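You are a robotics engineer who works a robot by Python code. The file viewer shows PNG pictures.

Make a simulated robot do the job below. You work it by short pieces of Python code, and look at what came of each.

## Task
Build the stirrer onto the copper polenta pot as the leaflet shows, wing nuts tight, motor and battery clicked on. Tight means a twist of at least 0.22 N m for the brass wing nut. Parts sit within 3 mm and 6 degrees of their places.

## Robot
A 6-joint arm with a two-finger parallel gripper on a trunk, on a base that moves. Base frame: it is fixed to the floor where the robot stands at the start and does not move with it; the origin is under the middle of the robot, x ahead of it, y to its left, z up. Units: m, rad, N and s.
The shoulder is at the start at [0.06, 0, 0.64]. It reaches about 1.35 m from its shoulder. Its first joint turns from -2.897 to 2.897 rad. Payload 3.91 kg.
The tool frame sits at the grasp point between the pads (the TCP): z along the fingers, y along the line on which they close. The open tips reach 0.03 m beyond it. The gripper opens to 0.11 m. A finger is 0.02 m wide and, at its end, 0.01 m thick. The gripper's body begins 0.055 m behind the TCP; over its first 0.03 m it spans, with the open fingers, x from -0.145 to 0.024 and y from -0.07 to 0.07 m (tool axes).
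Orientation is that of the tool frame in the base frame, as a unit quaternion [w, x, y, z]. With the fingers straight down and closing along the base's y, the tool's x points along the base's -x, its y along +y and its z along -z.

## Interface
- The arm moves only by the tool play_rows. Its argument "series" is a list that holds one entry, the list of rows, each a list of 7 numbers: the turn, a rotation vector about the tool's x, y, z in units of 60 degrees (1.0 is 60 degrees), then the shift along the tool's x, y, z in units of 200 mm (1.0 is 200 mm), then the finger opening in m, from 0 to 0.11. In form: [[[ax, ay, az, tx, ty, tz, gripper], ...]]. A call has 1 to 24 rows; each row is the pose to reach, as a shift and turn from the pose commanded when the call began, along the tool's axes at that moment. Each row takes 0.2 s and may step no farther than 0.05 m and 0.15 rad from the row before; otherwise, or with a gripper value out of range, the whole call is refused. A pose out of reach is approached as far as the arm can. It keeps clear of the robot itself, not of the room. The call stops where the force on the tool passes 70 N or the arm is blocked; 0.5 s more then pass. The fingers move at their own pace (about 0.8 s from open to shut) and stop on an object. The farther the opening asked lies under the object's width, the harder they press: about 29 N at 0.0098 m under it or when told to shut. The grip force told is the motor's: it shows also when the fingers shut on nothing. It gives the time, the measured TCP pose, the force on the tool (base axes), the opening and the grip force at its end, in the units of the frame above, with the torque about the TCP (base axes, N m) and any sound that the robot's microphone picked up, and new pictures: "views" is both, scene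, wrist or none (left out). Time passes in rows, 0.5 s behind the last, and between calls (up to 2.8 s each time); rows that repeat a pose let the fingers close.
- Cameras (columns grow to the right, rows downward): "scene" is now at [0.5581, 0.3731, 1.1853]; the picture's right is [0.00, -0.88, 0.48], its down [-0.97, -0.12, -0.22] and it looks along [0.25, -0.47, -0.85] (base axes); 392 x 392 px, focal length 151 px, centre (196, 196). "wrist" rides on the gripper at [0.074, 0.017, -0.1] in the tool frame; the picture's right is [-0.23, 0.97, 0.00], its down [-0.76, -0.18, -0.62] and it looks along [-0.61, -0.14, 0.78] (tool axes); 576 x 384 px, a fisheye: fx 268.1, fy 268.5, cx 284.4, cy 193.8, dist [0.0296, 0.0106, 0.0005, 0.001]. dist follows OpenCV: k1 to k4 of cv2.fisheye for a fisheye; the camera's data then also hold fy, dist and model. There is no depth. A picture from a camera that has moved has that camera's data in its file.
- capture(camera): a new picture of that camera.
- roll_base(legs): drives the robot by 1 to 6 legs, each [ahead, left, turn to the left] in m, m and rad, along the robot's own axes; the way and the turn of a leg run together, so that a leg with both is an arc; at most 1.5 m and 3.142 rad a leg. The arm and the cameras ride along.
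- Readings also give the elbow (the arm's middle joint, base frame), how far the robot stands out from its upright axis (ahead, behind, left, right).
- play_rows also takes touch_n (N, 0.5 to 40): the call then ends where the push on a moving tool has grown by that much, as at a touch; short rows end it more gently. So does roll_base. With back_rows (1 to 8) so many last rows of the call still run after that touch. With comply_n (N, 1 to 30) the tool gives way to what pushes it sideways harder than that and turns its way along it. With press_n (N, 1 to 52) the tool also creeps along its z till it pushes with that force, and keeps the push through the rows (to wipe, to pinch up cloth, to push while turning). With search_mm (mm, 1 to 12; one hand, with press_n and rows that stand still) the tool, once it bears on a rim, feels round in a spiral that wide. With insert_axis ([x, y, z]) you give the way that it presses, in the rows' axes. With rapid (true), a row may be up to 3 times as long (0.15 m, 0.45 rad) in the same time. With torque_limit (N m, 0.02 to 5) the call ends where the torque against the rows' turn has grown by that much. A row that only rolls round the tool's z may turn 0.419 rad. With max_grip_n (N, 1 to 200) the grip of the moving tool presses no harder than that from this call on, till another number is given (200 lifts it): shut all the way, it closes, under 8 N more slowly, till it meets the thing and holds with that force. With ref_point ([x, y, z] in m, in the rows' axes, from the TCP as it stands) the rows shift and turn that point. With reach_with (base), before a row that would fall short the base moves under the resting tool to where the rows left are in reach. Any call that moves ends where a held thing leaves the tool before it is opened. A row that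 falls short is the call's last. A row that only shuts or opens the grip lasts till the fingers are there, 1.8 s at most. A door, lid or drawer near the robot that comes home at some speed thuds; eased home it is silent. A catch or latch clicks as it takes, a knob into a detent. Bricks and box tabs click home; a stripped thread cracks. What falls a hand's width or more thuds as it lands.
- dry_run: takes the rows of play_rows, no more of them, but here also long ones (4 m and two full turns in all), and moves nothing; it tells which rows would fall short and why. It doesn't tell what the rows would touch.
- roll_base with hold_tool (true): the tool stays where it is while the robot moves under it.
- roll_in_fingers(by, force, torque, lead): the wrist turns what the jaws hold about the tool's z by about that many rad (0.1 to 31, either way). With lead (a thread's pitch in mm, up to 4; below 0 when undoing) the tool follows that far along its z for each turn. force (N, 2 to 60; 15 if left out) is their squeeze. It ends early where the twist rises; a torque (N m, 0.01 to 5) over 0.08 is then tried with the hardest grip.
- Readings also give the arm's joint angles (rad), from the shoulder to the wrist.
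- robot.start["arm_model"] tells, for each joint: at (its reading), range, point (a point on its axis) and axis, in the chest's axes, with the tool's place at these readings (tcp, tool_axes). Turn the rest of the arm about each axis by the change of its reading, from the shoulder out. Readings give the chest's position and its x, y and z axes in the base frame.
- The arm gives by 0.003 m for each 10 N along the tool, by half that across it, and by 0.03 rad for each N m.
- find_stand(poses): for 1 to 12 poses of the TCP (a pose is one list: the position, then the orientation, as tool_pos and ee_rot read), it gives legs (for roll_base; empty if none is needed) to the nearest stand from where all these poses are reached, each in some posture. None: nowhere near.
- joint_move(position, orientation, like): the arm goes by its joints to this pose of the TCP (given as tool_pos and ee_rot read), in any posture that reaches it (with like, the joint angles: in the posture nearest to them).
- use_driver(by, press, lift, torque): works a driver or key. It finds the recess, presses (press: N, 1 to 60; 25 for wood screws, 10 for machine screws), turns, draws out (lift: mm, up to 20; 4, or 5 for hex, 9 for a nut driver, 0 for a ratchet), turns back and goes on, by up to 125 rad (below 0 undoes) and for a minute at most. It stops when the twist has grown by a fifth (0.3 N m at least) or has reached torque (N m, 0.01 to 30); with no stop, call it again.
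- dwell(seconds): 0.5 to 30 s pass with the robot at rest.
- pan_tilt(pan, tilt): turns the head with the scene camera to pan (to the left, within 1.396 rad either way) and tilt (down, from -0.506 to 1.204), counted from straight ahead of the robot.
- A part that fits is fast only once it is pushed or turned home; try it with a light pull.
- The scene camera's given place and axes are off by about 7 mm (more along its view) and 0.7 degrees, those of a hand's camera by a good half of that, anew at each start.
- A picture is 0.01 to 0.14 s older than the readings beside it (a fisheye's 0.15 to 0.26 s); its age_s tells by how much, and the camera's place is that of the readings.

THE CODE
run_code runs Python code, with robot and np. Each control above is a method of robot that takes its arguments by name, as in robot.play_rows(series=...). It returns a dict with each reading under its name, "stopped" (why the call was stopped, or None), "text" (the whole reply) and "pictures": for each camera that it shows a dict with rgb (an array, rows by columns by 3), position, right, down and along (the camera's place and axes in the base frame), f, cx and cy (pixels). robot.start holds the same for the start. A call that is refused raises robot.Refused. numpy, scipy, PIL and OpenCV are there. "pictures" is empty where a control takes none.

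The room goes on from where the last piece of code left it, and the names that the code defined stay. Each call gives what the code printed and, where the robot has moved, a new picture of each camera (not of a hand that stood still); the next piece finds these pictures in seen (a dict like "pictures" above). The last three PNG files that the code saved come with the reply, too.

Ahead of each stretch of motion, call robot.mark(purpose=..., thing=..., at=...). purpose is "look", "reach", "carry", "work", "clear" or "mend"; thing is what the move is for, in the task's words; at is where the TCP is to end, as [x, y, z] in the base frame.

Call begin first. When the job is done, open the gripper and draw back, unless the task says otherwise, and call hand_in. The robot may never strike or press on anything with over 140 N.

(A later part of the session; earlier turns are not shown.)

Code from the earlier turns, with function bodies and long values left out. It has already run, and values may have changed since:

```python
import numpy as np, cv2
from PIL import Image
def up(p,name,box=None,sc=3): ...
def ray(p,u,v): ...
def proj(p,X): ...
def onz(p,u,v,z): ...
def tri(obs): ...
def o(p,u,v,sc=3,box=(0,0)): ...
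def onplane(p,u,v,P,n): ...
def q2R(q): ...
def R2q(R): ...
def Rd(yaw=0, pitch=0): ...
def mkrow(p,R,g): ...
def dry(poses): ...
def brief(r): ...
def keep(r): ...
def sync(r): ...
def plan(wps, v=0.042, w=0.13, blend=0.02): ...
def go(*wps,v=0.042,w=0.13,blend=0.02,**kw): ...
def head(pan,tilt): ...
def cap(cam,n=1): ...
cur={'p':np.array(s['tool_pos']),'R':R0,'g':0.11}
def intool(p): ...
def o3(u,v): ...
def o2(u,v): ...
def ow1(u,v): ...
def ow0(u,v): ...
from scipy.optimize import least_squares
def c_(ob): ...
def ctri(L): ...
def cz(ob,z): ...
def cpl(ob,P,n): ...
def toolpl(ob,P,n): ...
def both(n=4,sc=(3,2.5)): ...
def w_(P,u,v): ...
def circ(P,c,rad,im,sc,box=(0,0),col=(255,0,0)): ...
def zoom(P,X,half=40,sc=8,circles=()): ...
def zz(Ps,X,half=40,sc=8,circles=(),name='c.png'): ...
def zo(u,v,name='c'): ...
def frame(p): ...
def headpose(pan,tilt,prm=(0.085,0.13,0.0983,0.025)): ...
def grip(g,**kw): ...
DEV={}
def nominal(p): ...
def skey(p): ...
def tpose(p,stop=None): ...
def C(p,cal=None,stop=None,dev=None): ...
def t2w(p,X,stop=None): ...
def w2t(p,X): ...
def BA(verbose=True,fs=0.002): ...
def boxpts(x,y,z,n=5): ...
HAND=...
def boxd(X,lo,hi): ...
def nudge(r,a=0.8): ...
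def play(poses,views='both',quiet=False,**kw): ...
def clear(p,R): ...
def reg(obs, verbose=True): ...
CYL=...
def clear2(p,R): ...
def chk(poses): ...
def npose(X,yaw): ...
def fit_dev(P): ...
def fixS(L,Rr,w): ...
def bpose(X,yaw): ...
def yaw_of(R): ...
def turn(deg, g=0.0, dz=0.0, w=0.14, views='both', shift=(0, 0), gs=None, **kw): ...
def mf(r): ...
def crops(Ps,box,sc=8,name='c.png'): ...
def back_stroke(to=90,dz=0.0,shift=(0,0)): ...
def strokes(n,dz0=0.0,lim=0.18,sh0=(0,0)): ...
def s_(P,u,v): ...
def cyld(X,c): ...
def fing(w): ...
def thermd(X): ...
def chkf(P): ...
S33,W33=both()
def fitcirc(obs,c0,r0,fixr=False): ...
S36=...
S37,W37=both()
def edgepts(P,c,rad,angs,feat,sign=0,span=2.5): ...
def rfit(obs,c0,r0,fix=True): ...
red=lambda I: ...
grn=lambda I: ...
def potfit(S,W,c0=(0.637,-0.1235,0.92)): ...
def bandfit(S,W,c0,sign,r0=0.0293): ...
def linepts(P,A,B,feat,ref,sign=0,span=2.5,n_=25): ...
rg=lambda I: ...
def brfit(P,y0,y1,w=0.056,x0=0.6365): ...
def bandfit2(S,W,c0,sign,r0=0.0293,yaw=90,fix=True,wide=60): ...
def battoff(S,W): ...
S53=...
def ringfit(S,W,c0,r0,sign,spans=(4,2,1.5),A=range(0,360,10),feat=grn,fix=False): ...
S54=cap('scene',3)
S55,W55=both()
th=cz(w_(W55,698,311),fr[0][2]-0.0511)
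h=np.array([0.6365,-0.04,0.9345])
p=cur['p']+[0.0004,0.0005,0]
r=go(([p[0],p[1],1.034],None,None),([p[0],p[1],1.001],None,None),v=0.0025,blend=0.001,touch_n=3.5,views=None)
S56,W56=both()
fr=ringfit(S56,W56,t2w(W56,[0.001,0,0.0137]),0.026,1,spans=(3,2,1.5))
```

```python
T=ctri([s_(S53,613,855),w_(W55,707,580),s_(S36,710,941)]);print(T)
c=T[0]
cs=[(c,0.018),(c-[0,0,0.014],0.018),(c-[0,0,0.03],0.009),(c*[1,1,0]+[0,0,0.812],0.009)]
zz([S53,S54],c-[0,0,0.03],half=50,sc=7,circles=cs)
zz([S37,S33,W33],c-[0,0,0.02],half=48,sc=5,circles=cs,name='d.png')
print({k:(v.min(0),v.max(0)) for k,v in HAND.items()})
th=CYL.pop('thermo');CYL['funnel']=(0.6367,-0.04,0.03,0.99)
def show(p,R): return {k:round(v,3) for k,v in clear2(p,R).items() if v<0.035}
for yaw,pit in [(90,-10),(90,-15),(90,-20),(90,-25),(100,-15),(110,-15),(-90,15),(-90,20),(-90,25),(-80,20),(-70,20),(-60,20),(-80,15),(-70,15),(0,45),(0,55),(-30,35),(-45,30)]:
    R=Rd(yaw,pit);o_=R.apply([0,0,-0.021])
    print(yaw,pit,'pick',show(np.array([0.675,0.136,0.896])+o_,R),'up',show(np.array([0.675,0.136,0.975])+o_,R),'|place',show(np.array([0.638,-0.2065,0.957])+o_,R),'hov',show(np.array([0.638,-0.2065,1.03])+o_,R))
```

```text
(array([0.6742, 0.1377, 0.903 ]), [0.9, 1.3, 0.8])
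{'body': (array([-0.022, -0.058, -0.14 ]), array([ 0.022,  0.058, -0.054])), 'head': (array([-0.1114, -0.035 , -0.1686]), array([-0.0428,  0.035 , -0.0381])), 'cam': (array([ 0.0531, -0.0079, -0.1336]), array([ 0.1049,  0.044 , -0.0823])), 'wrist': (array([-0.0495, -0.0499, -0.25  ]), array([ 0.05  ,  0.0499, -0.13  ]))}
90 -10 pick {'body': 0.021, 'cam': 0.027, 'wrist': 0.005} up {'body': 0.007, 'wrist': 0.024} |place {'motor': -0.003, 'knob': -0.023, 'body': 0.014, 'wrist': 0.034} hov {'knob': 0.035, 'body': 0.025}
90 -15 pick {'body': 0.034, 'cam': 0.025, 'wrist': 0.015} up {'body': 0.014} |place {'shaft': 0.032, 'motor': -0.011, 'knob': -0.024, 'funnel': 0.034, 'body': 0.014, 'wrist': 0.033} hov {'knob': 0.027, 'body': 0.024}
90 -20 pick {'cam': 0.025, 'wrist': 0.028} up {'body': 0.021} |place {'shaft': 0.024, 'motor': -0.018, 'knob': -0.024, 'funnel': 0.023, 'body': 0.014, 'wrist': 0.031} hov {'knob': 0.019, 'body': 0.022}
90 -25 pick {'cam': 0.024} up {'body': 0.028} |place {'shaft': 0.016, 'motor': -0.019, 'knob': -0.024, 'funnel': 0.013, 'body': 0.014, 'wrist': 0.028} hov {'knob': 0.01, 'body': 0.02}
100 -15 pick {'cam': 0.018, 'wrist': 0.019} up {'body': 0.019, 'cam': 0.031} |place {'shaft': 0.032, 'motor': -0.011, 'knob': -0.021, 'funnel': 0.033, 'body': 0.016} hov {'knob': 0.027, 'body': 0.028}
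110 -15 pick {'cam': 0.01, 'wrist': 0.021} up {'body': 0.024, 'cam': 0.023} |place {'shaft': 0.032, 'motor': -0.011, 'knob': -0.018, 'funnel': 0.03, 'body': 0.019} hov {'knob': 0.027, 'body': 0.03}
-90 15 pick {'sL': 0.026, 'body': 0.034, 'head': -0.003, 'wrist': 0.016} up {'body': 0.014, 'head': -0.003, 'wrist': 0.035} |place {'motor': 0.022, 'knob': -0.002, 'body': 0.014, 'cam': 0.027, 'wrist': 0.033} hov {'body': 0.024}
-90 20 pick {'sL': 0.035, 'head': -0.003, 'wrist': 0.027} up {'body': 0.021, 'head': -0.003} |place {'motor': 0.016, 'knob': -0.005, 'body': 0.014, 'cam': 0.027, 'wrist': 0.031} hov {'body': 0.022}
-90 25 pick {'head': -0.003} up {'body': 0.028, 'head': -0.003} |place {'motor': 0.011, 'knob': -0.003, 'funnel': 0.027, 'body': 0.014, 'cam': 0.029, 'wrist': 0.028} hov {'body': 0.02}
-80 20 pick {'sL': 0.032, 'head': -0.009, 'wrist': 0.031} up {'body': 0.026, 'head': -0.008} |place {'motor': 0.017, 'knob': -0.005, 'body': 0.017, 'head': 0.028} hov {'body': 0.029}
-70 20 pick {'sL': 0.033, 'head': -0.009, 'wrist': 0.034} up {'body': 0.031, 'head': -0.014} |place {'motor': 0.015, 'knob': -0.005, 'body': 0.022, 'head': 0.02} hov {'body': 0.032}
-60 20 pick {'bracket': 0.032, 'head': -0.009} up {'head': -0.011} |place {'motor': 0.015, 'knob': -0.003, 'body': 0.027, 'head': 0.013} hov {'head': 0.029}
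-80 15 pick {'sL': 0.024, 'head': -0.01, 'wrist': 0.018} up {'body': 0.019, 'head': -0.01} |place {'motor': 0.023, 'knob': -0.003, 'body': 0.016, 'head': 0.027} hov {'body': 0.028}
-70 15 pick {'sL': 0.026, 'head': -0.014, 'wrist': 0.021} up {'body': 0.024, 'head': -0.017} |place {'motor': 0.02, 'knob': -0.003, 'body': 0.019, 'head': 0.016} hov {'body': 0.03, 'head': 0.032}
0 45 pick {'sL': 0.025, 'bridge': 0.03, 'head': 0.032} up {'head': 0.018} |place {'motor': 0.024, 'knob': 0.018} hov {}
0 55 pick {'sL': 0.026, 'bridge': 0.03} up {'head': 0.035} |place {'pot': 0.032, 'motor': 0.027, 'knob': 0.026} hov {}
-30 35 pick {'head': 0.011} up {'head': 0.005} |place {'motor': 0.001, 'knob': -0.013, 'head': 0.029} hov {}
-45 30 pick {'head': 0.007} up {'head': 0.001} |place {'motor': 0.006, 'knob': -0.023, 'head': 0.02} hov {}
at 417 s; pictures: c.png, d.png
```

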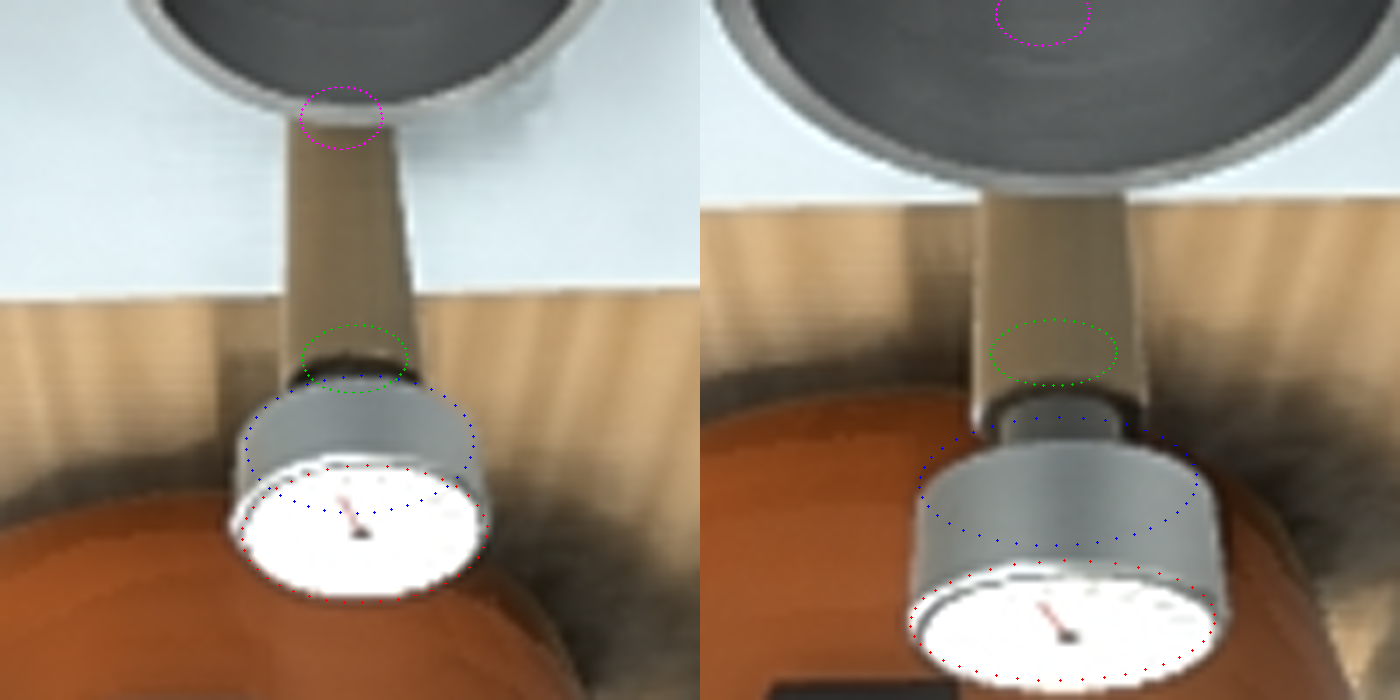

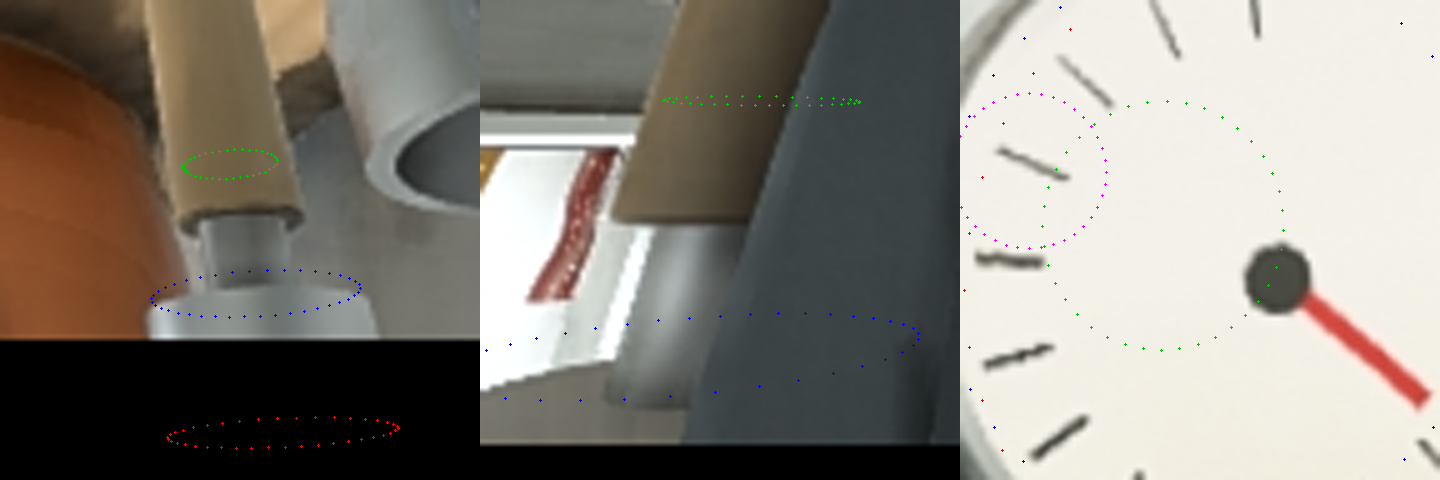

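```python
RT=Rd(0,50);OT=RT.apply([0,0,-0.0225])+[0,0,0.0015]
gp=np.array([0.6745,0.137,0.897])+OT;hov=gp+RT.apply([0,0,-0.04]);print(gp,hov)
CYL['thermo']=th
P=plan([([0.636,-0.038,1.03],None,None),([0.60,0.01,1.05],Rd(80,5),None),([0.575,0.09,1.02],Rd(35,30),None),(gp+RT.apply([0,0,-0.09]),RT,0.054),(hov,RT,0.054)],v=0.034,blend=0.012)
chk(P)
pl=np.array([0.638,-0.2065,0.9505])+OT
rows=[mkrow(*x) for x in P[::2]]+[mkrow(q,RT,0.05) for q in (hov,gp,gp+[0,0,0.09],np.array([0.53,0.05,1.04]),np.array([0.53,-0.2,1.05]),pl+[0,0,0.08],pl)]
d_=robot.dry_run(series=[rows]);print(d_['text'])
```

```text
[0.6573 0.137  0.913 ] [0.6266 0.137  0.9387]
clear {'body': 0.0137} 18
every row is in reach
at 417 s; pictures: scene, wrist
```

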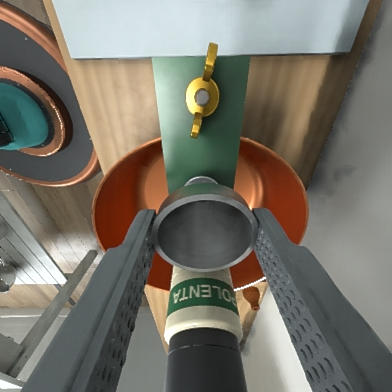

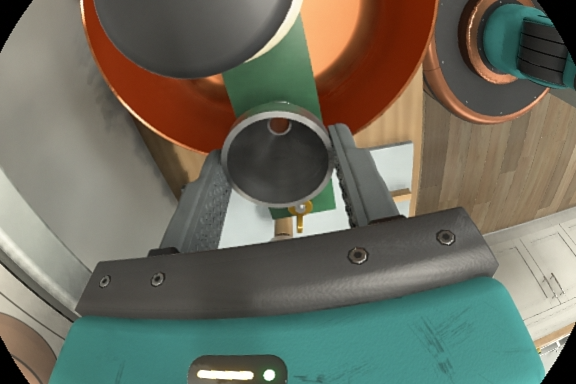

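```python
robot.mark(purpose='clear',thing='funnel',at=[0.6368,-0.039,1.035])
r=grip(0.069,views=None)
P=plan([([0.6368,-0.038,1.036],None,None),([0.60,0.015,1.052],Rd(80,5),None),([0.575,0.09,1.02],Rd(35,30),0.06),(gp+RT.apply([0,0,-0.09]),RT,0.054),(hov,RT,0.054)],v=0.034,blend=0.009)
chkf(P)
if chk(P)>0.005:
    robot.mark(purpose='reach',thing='thermometer',at=[float(x) for x in gp])
    r=play(P,views=None)
S57,W57=both()
```

```text
t 417.3 pos [0.6369, -0.0399, 1.0008] q [-0.002, 0.708, -0.706, -0.002] F [0.2, 0.0, -0.6] T [0.0, 0.03, 0.01] w 0.0693 gf 0.0 stop None J [0.07, -0.033, 0.0, 1.733, 0.003, 1.44, -1.646]
   > mean force: [-0.13, -0.1, 0.23]
   > joints allow a turn about the tool's z of: [4.538, -1.222]
   err [ 0.  -0.2 -0.2] [ 0.0057 -0.      0.0028]
fingers {'thermo': 0.0228, 'funnel': 0.0038}
clear {'body': 0.0134} 19
t 421.6 pos [0.6267, 0.1381, 0.94] q [0.422, -0.002, 0.907, 0.003] F [-0.5, 0.3, 0.3] T [0.01, 0.0, -0.02] w 0.055 gf 0.0 stop None J [-0.323, -0.243, 0.0, 2.182, -0.613, 0.424, 0.78]
   > joints allow a turn about the tool's z of: [2.094, -3.84]
   err [0.1 1.1 1.3] [0.0037 0.0017 0.0062]
at 422 s; pictures: scene, wrist, a.png, b.png
```

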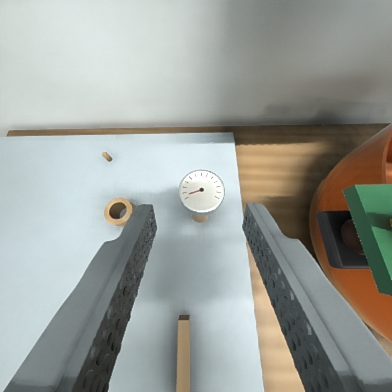

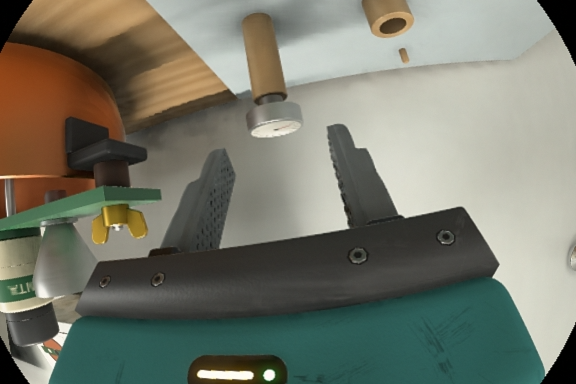

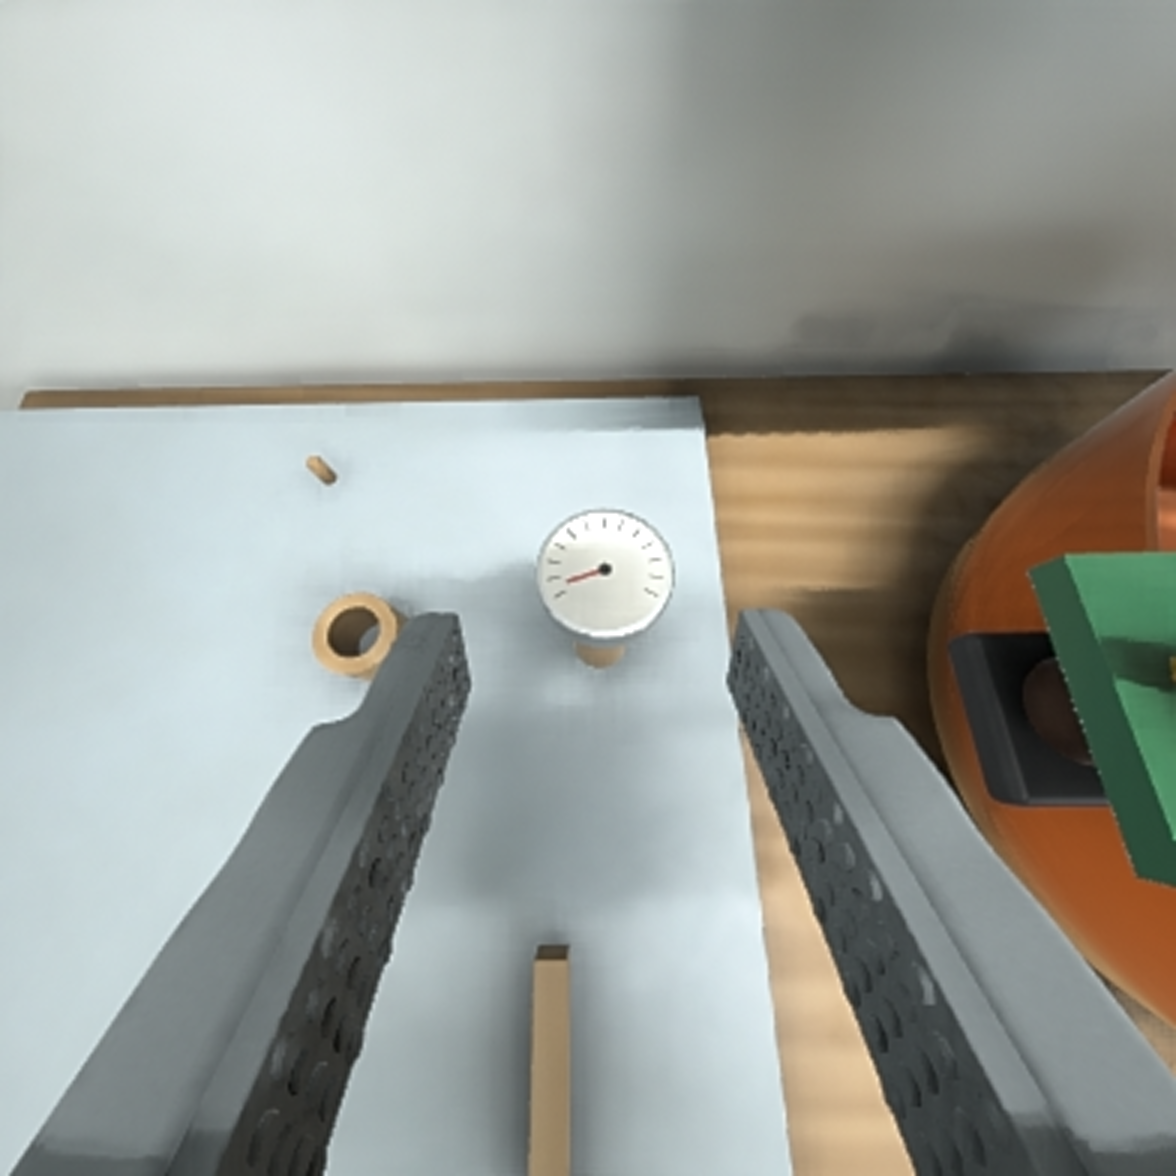

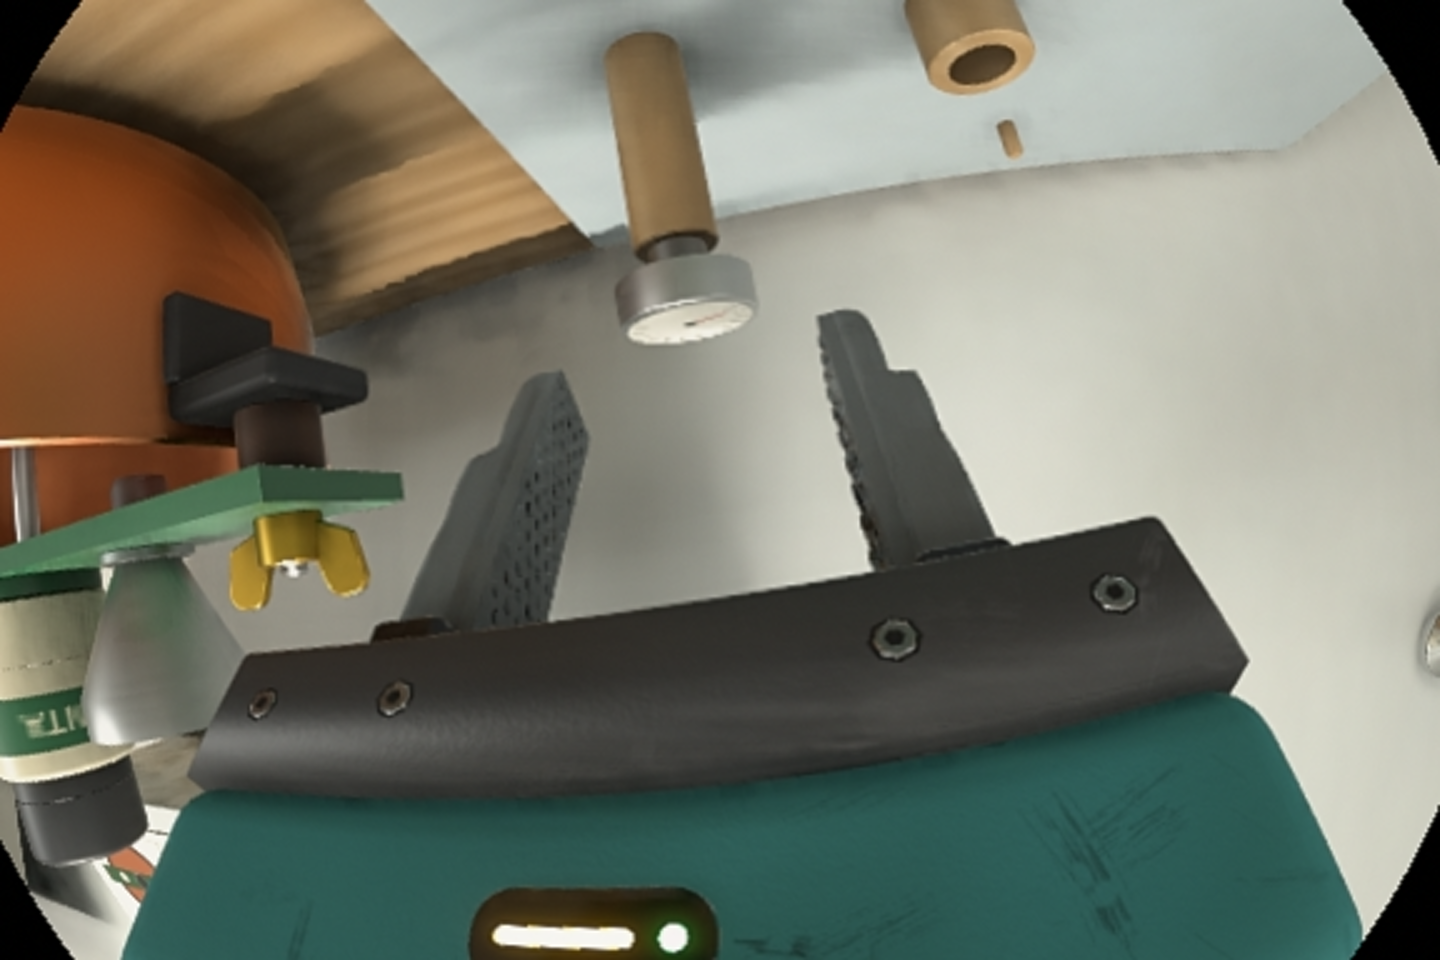

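```python
def fixS3(obs,w):
    P=obs[0][0];key=P.setdefault('dev','k%d'%id(P))
    pts=[[-.0095,(w/2+.001),.0285],[-.0095,-(w/2+.001),.0285]]
    def f(x):
        c=C(P,None,None,{key:np.r_[x,0,0,0]})
        return np.r_[np.ravel([proj(c,t2w(P,q))-ob[1:] for ob,q in zip(obs,pts)]),x[2]*100]
    so=least_squares(f,np.zeros(3),x_scale=.001);DEV[key]=np.r_[so.x,0,0,0];print('dev',so.x,np.round(so.fun,1))
fixS3([s_(S57,458,614),s_(S57,741,610)],0.055)
T=ctri([s_(S57,605,569),w_(W57,690,324)]);print(T)
c=T[0]
cs=[(c,0.019),(c-[0,0,0.012],0.019),(c-[0,0,0.022],0.0115),(c*[1,1,0]+[0,0,0.812],0.0115)]
zz([S57,W57],c-[0,0,0.035],half=70,sc=5,circles=cs)
```

```text
dev [-0.002   0.0033 -0.0003] [-0.  -0.1  0.   0.1 -0. ]
(array([0.6749, 0.1361, 0.9013]), [0.1, 0.1])
at 422 s; pictures: c.png
```

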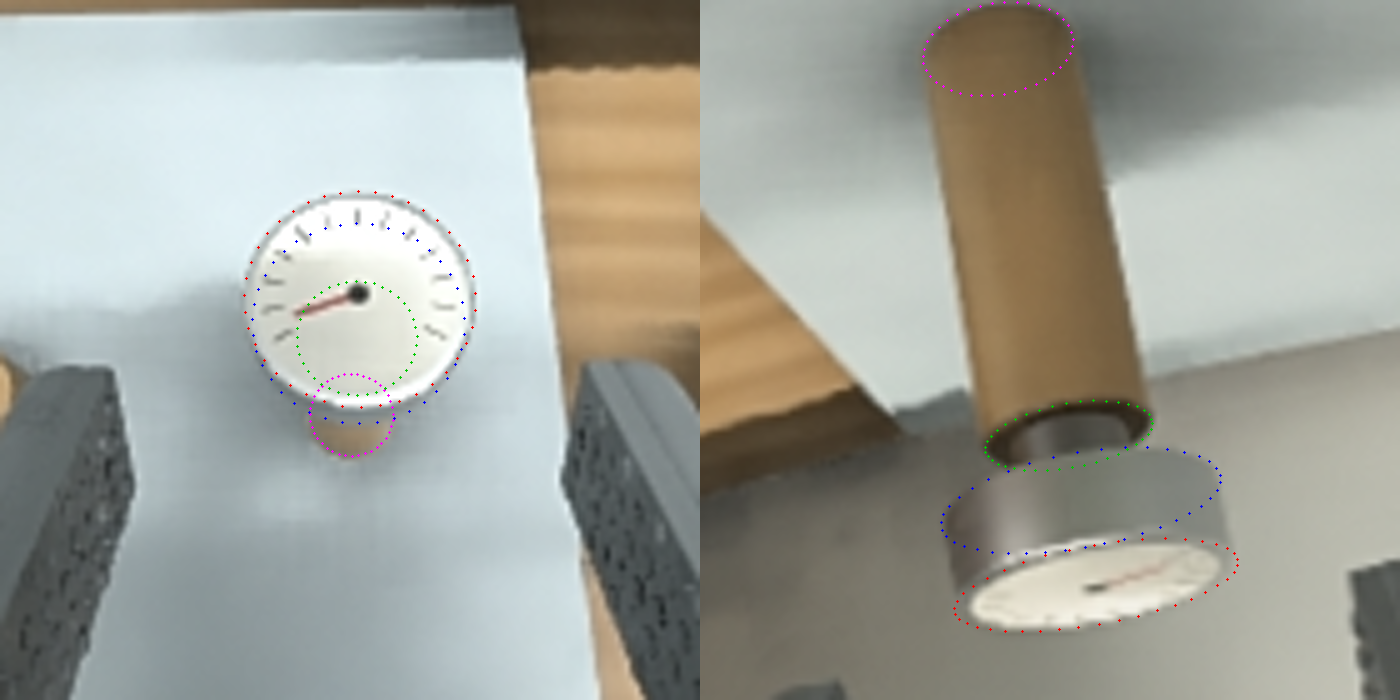

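```python
nudge(r,0.8)
gp=np.array([0.6749,0.1362,0.8953])+OT
r=go((gp+RT.apply([0,0,-0.025]),None,None),(gp,None,0.047),v=0.014,views=None)
S58,W58=both();S58['dev']=S57['dev']
```

```text
t 422.9 pos [0.6561, 0.1357, 0.9127] q [0.425, -0.002, 0.905, 0.003] F [0.9, 1.2, -0.1] T [-0.01, 0.03, -0.02] w 0.0479 gf 0.0 stop None J [-0.3, -0.178, 0.0, 2.18, -0.689, 0.358, 0.85]
   > joints allow a turn about the tool's z of: [2.094, -3.84]
   err [-1.6 -0.5  1.4] [ 0.0037 -0.0054  0.0062]
at 423 s; pictures: scene, wrist, a.png, b.png
```

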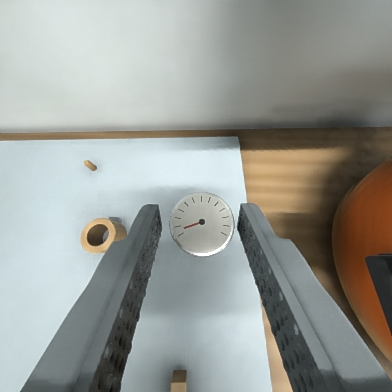

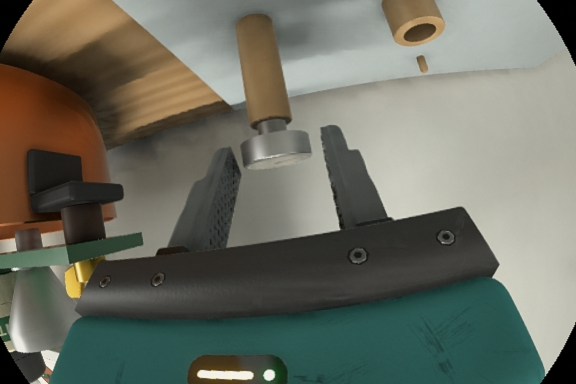

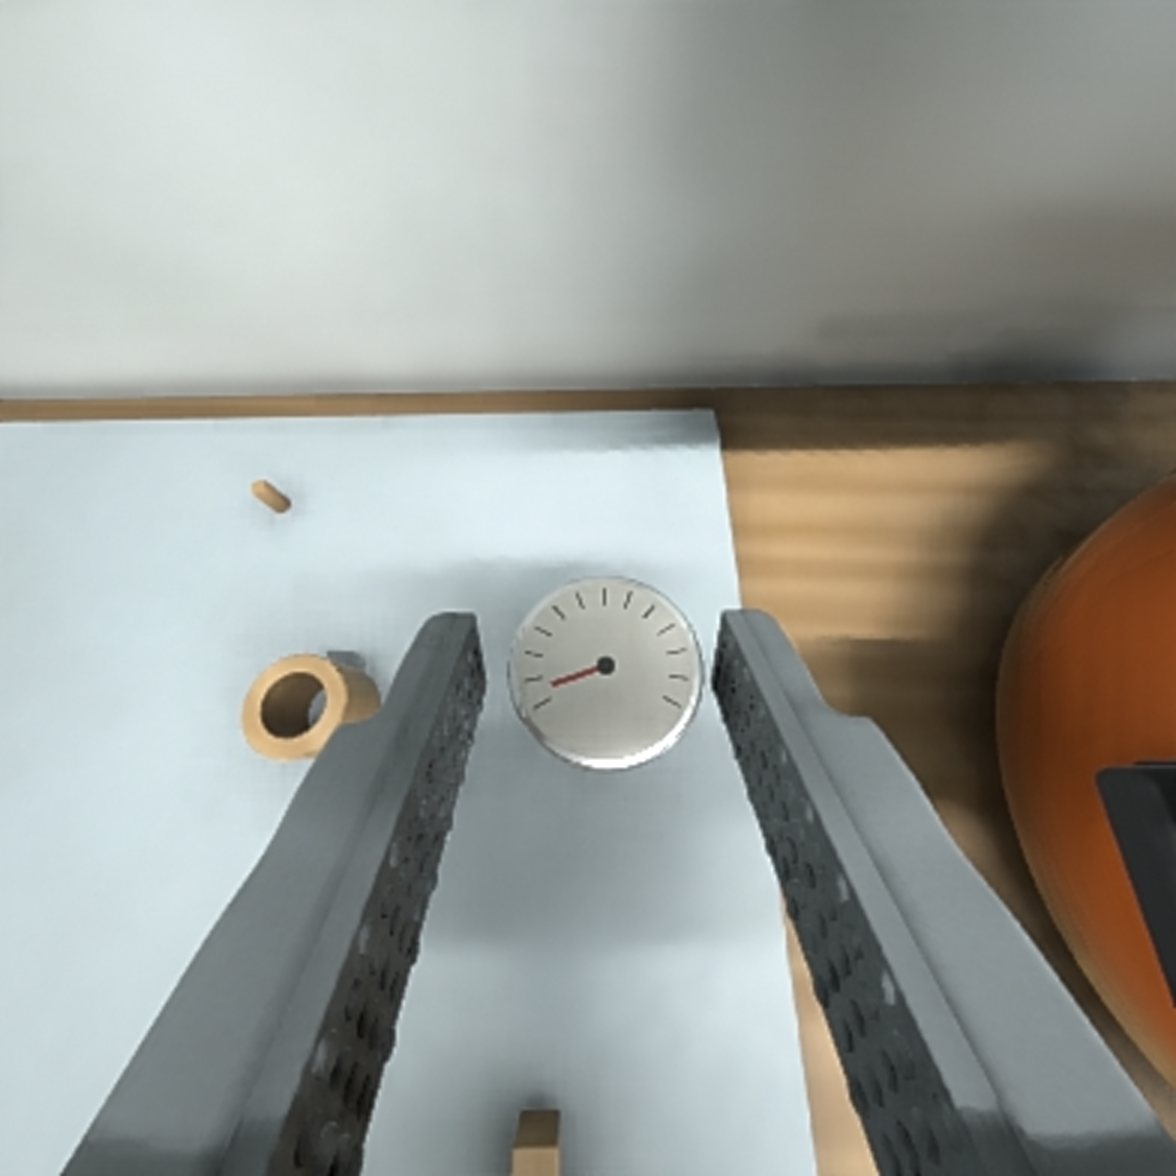

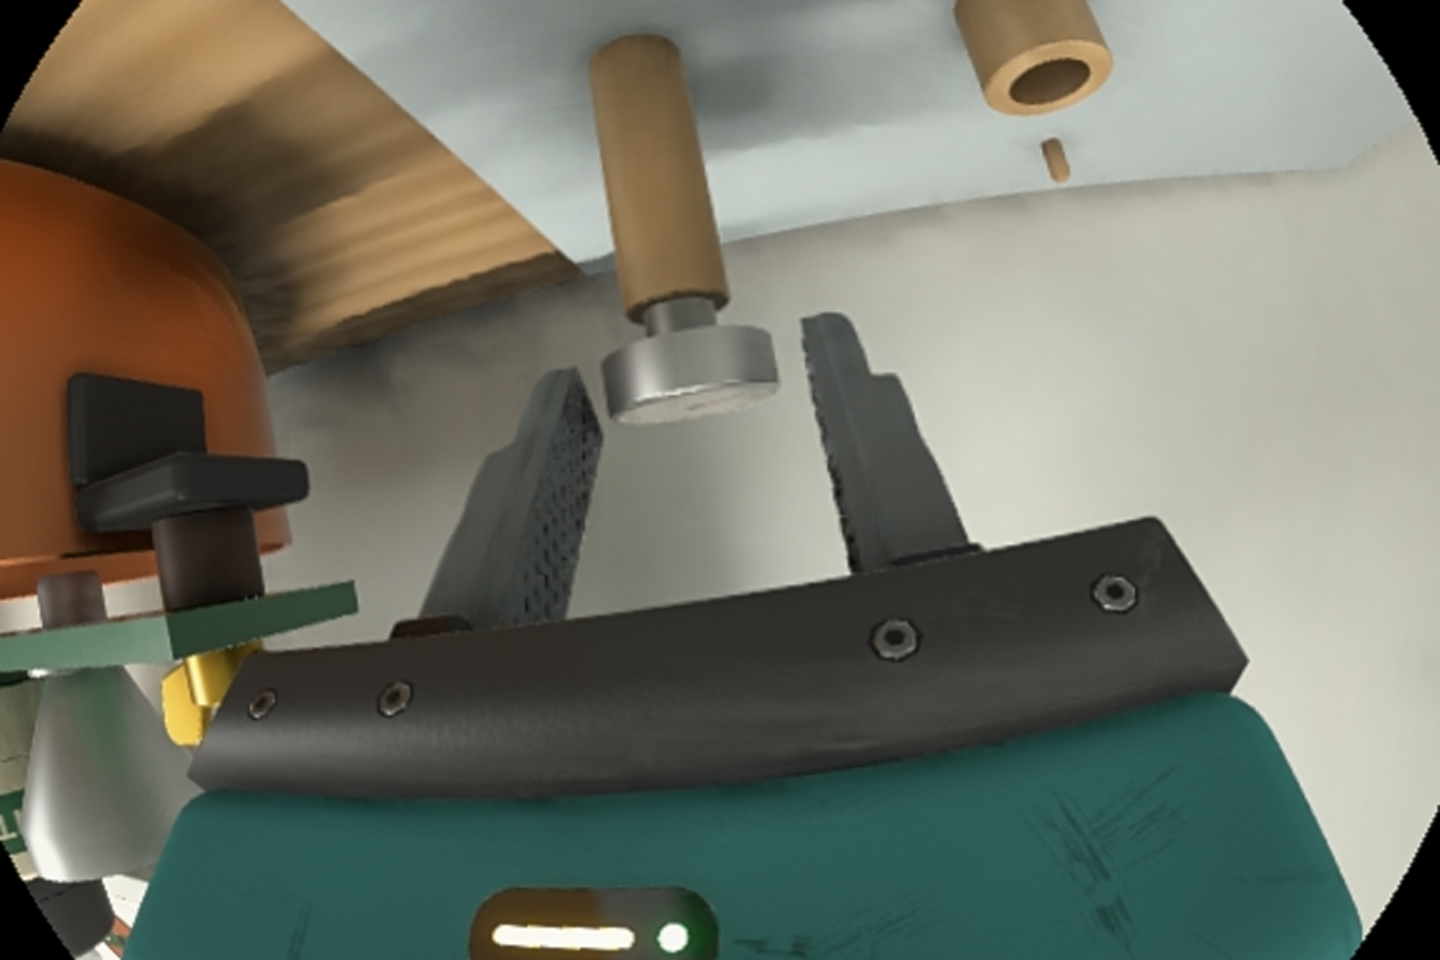

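```python
T=ctri([s_(S58,606,665),w_(W58,694,405)]);print(T,w2t(W58,T[0]),w2t(W58,T[0]-[0,0,0.006]),w2t(W58,T[0]-[0,0,0.012]))
print('want',T[0]-[0,0,0.006]+OT,'have',r['tool_pos'])
```

```text
(array([0.6736, 0.135 , 0.9007]), [0.2, 0.2]) [-0.0019 -0.0009  0.0212] [ 0.0027 -0.0009  0.025 ] [ 0.0073 -0.0009  0.0288]
want [0.6564 0.135  0.9106] have [0.6561, 0.1357, 0.9127]
at 423 s; pictures: none, as the robot has not moved
```

```python
cur['p']=np.array(r['tool_pos']);p=cur['p']+[0.0006,-0.0007,-0.0021]
r=play([(p,RT,0.044),(p,RT,0.0)],max_grip_n=22,views=None)
S59=cap('scene',3);W59=cap('wrist',3);S59['dev']=S57['dev']
if 0.033<r['width']<0.040 and r['grip_force']>15:
    robot.mark(purpose='carry',thing='thermometer',at=[float(x) for x in pl])
    CYL.pop('thermo',None)
    P=plan([(cur['p']+[0,0,0.076],None,None)],v=0.008);chk(P)
    r=play(P,views=None,touch_n=9)
S60,W60=both();S60['dev']=S57['dev']
```

```text
t 423.8 pos [0.6574, 0.1342, 0.9102] q [0.424, -0.002, 0.906, 0.003] F [-0.1, 0.9, 1.3] T [-0.03, -0.04, -0.05] w 0.0365 gf 20.4 stop None J [-0.297, -0.176, 0.0, 2.182, -0.686, 0.353, 0.845]
   > joints allow a turn about the tool's z of: [2.094, -3.84]
   err [ 0.7 -0.8 -0.4] [ 0.0037 -0.0028  0.0062]
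clear {'sL': 0.0247, 'bridge': 0.0291, 'head': 0.0283} 11
t 427.4 pos [0.6568, 0.1367, 0.986] q [0.423, -0.003, 0.906, 0.002] F [0.6, -0.5, -0.1] T [0.02, 0.02, 0.04] w 0.0365 gf 19.8 stop None J [-0.298, -0.213, 0.0, 2.072, -0.497, 0.48, 0.641]
   > joints allow a turn about the tool's z of: [2.269, -3.665]
   err [ 0.1  1.7 -0.6] [ 0.0011 -0.001   0.0071]
at 427 s; pictures: scene, wrist, a.png, b.png
```

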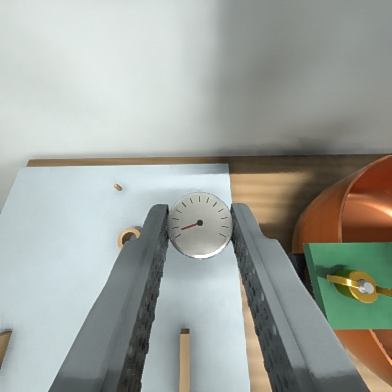

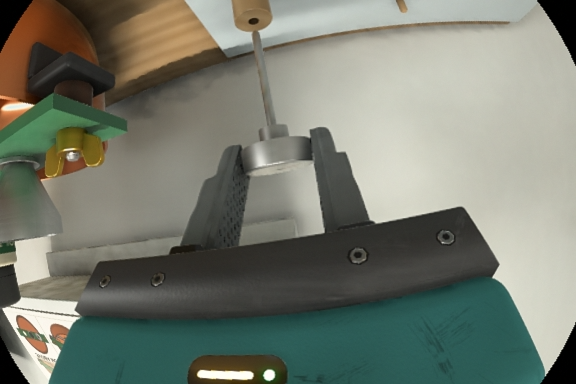

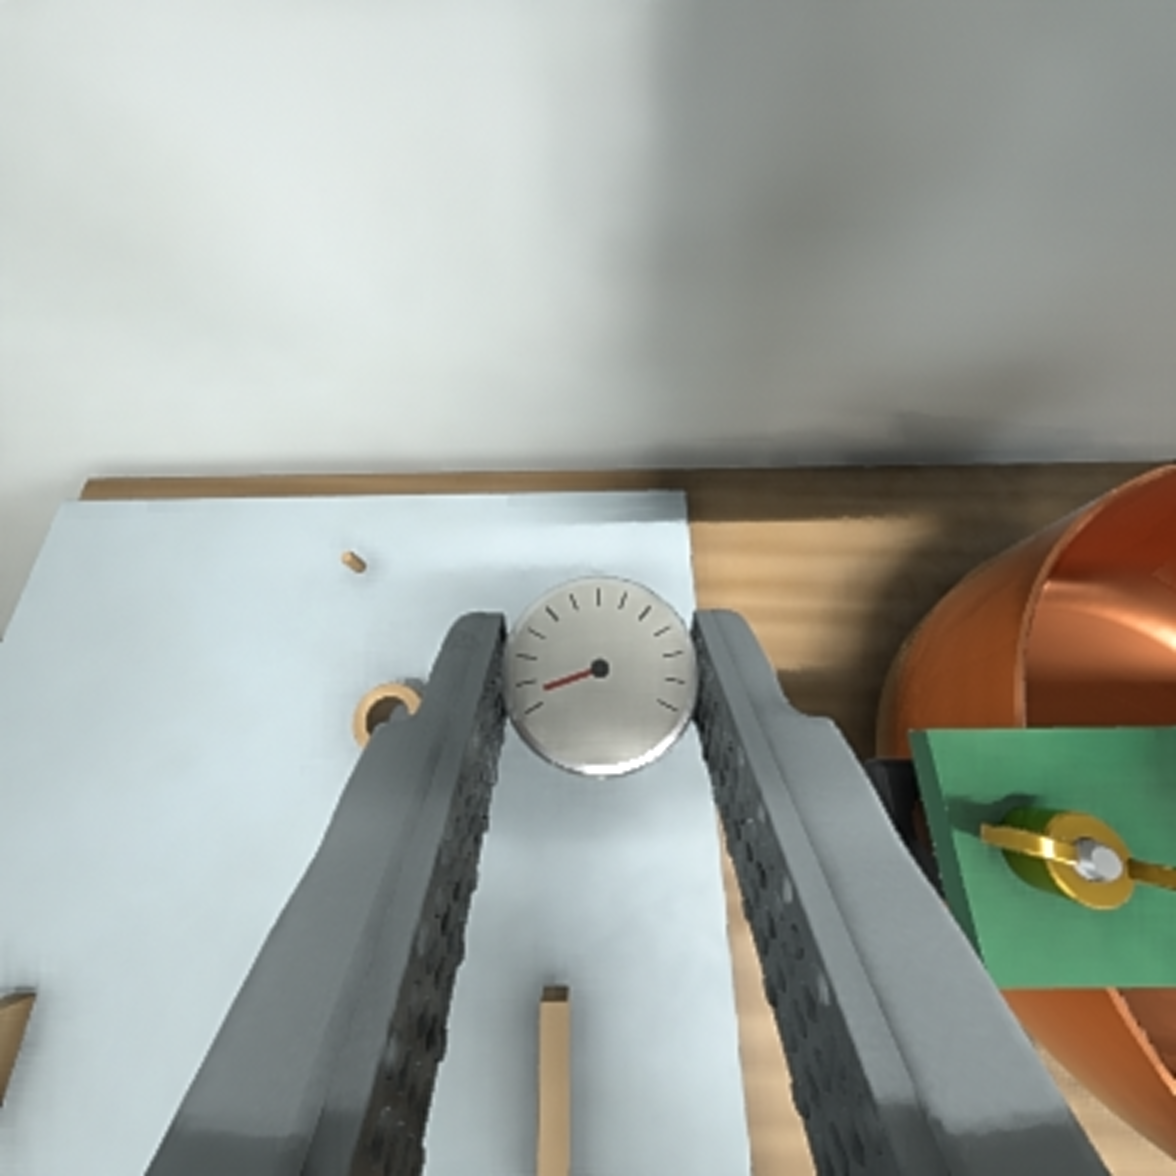

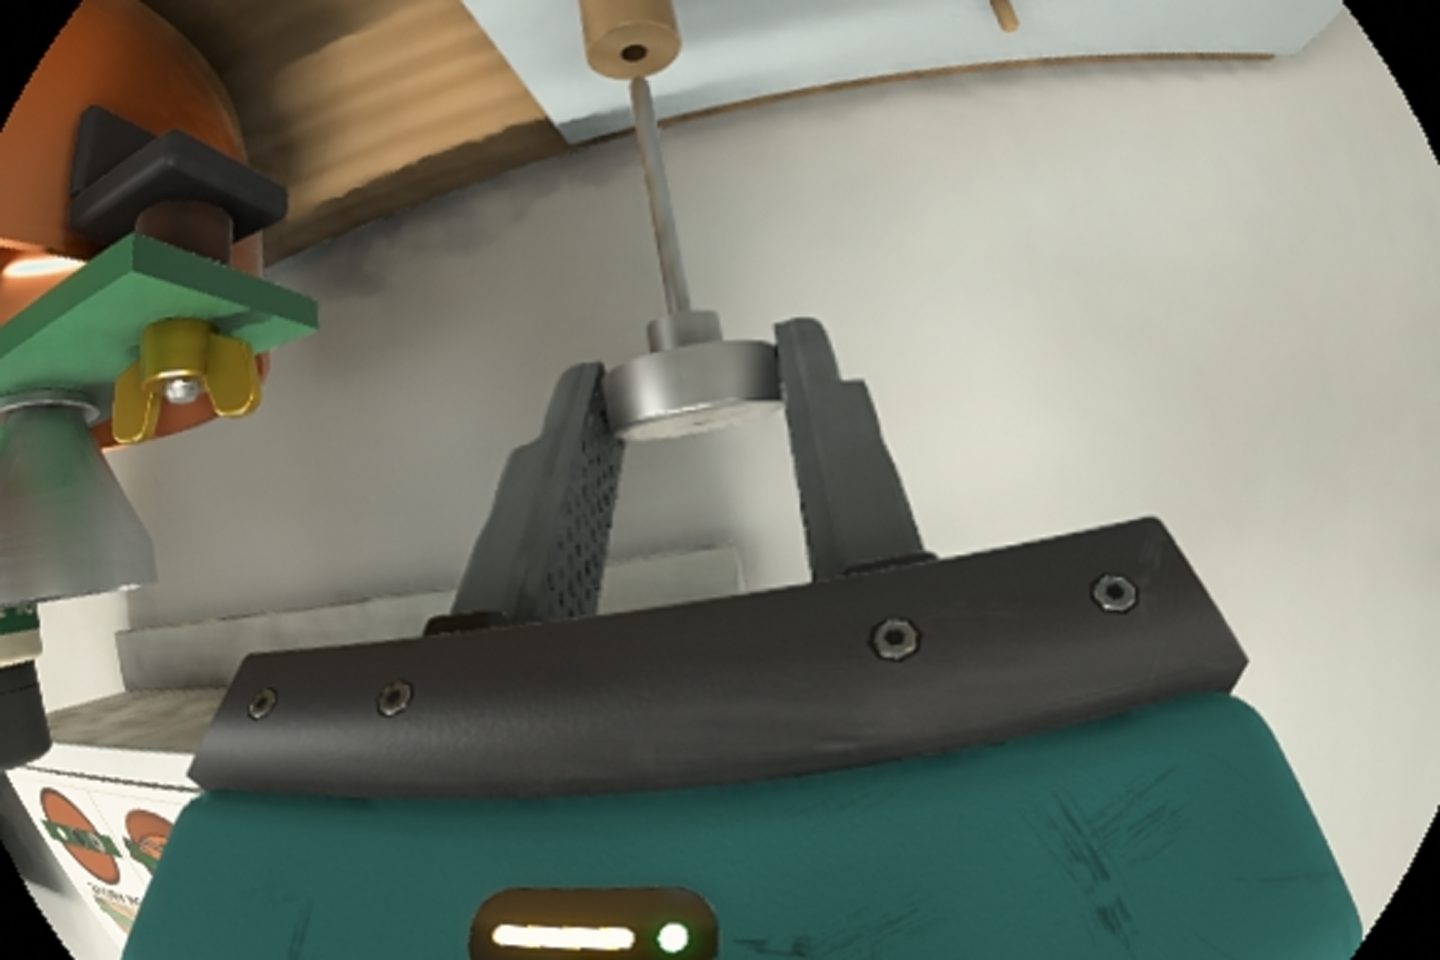

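```python
T=ctri([s_(S60,600,668),w_(W60,699,422)]);c=T[0];print(T,w2t(W60,c))
Image.fromarray(np.hstack([cv2.resize(P_['rgb'][5:185,225:325],None,fx=6,fy=6,interpolation=cv2.INTER_CUBIC) for P_ in (W59,W60)])).save('c.png')
def onx(ob,x):
    a=cz(ob,0.8);b=cz(ob,0.9);return a+(b-a)*(x-a[0])/(b[0]-a[0])
for q in [(637.5,77),(658,190),(678,305),(634,52)]: print(onx(w_(W60,*q),c[0]))
print(cz(w_(W60,634,52),c[2]-0.076-0.022))
```

```text
(array([0.673 , 0.1369, 0.9779]), [0.1, 0.1]) [-0.0042  0.      0.0176]
[0.673  0.1366 0.8907]
[0.673  0.1367 0.9234]
[0.673  0.1367 0.9518]
[0.673  0.1368 0.8826]
[0.6764 0.1363 0.8799]
at 427 s; pictures: c.png
```

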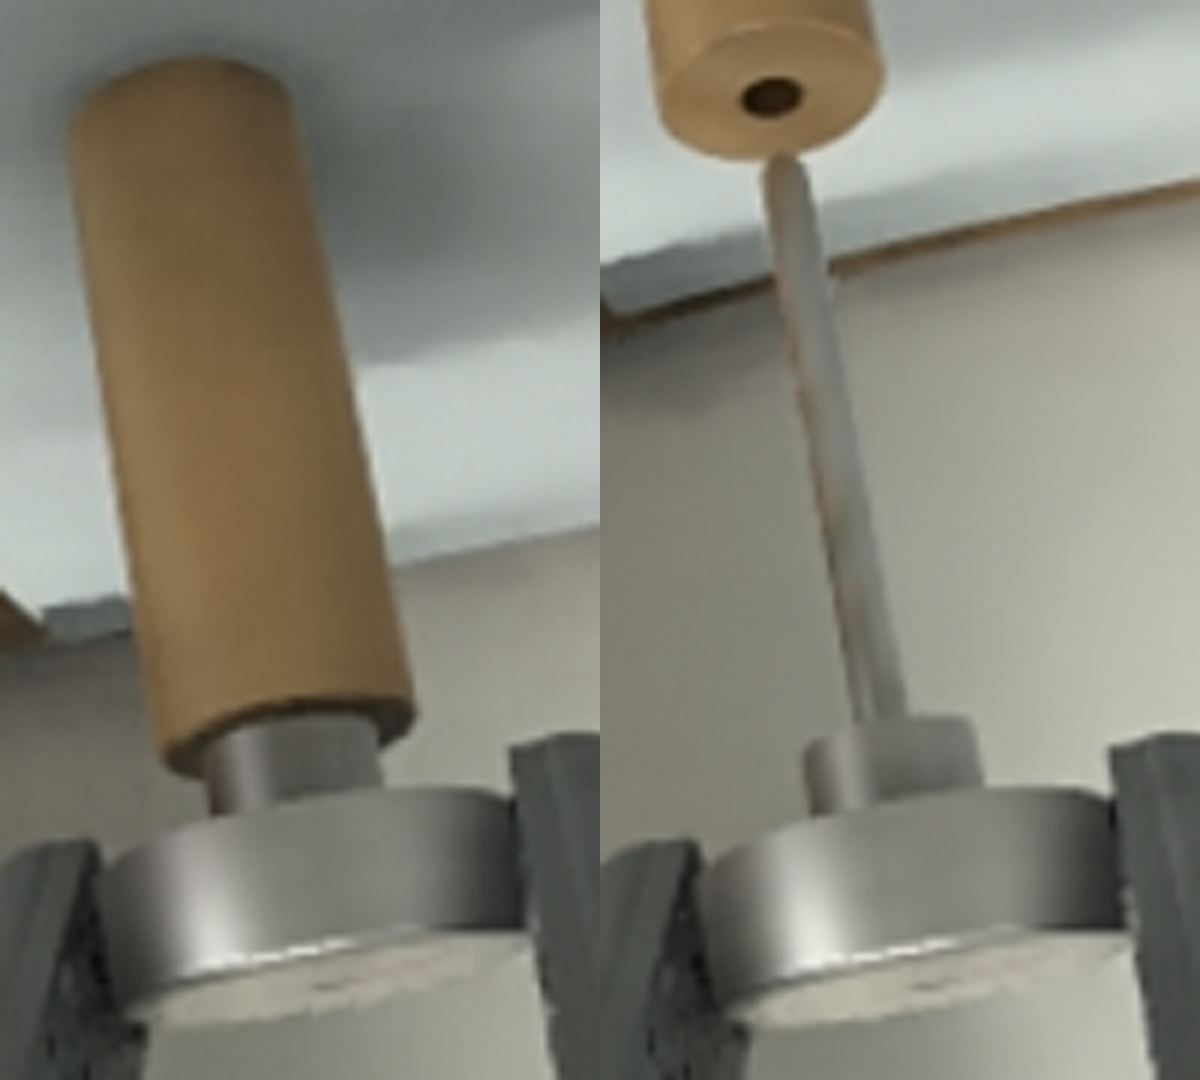

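```python
TIP=w2t(W60,[0.673,0.1366,0.8907]);DIAL=w2t(W60,c)
nudge(r,0.6)
hv=np.array([0.6385,-0.207,0.9425])-RT.apply(TIP);print(hv)
P=plan([([0.60,0.132,1.03],None,None),([0.548,0.05,1.048],None,None),([0.545,-0.15,1.05],None,None),([0.575,-0.207,1.05],None,None),([hv[0],hv[1],1.048],None,None),(hv,None,None)],v=0.03,blend=0.01)
chkf(P)
tips=np.array([p+R.apply(TIP) for p,R,g in P]);dl=np.array([p+R.apply(DIAL) for p,R,g in P])
print(np.round(tips,3));print('dial-tower',(np.hypot(dl[:,0]-0.637,dl[:,1]+0.124)-0.019-0.029).min())
if chk(P)>0.008:
    r=play(P,views=None)
S61,W61=both();S61['dev']=S57['dev']
```

```text
[ 0.6224 -0.2067  1.0378]
fingers {}
[[ 0.663  0.135  0.898]
 [ 0.644  0.134  0.913]
 [ 0.621  0.131  0.93 ]
 [ 0.603  0.112  0.939]
 [ 0.588  0.087  0.945]
 [ 0.572  0.062  0.95 ]
 [ 0.564  0.034  0.953]
 [ 0.563  0.004  0.953]
 [ 0.563 -0.026  0.953]
 [ 0.563 -0.056  0.954]
 [ 0.562 -0.086  0.954]
 [ 0.562 -0.116  0.954]
 [ 0.562 -0.146  0.955]
 [ 0.573 -0.173  0.955]
 [ 0.588 -0.199  0.955]
 [ 0.613 -0.207  0.954]
 [ 0.634 -0.207  0.95 ]
 [ 0.638 -0.207  0.942]]
dial-tower 0.027748676408992142
clear {} 18
t 431.6 pos [0.6249, -0.2088, 1.0374] q [0.424, -0.003, 0.906, 0.002] F [-0.2, -0.5, -0.5] T [0.04, 0.01, -0.01] w 0.0365 gf 19.5 stop None J [0.476, -0.232, 0.0, 1.991, 0.621, 0.663, -0.836]
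   > joints allow a turn about the tool's z of: [3.84, -2.094]
   err [ 2.5 -2.1 -0.4] [ 0.0011 -0.0028  0.0071]
at 432 s; pictures: scene, wrist, a.png, b.png
```

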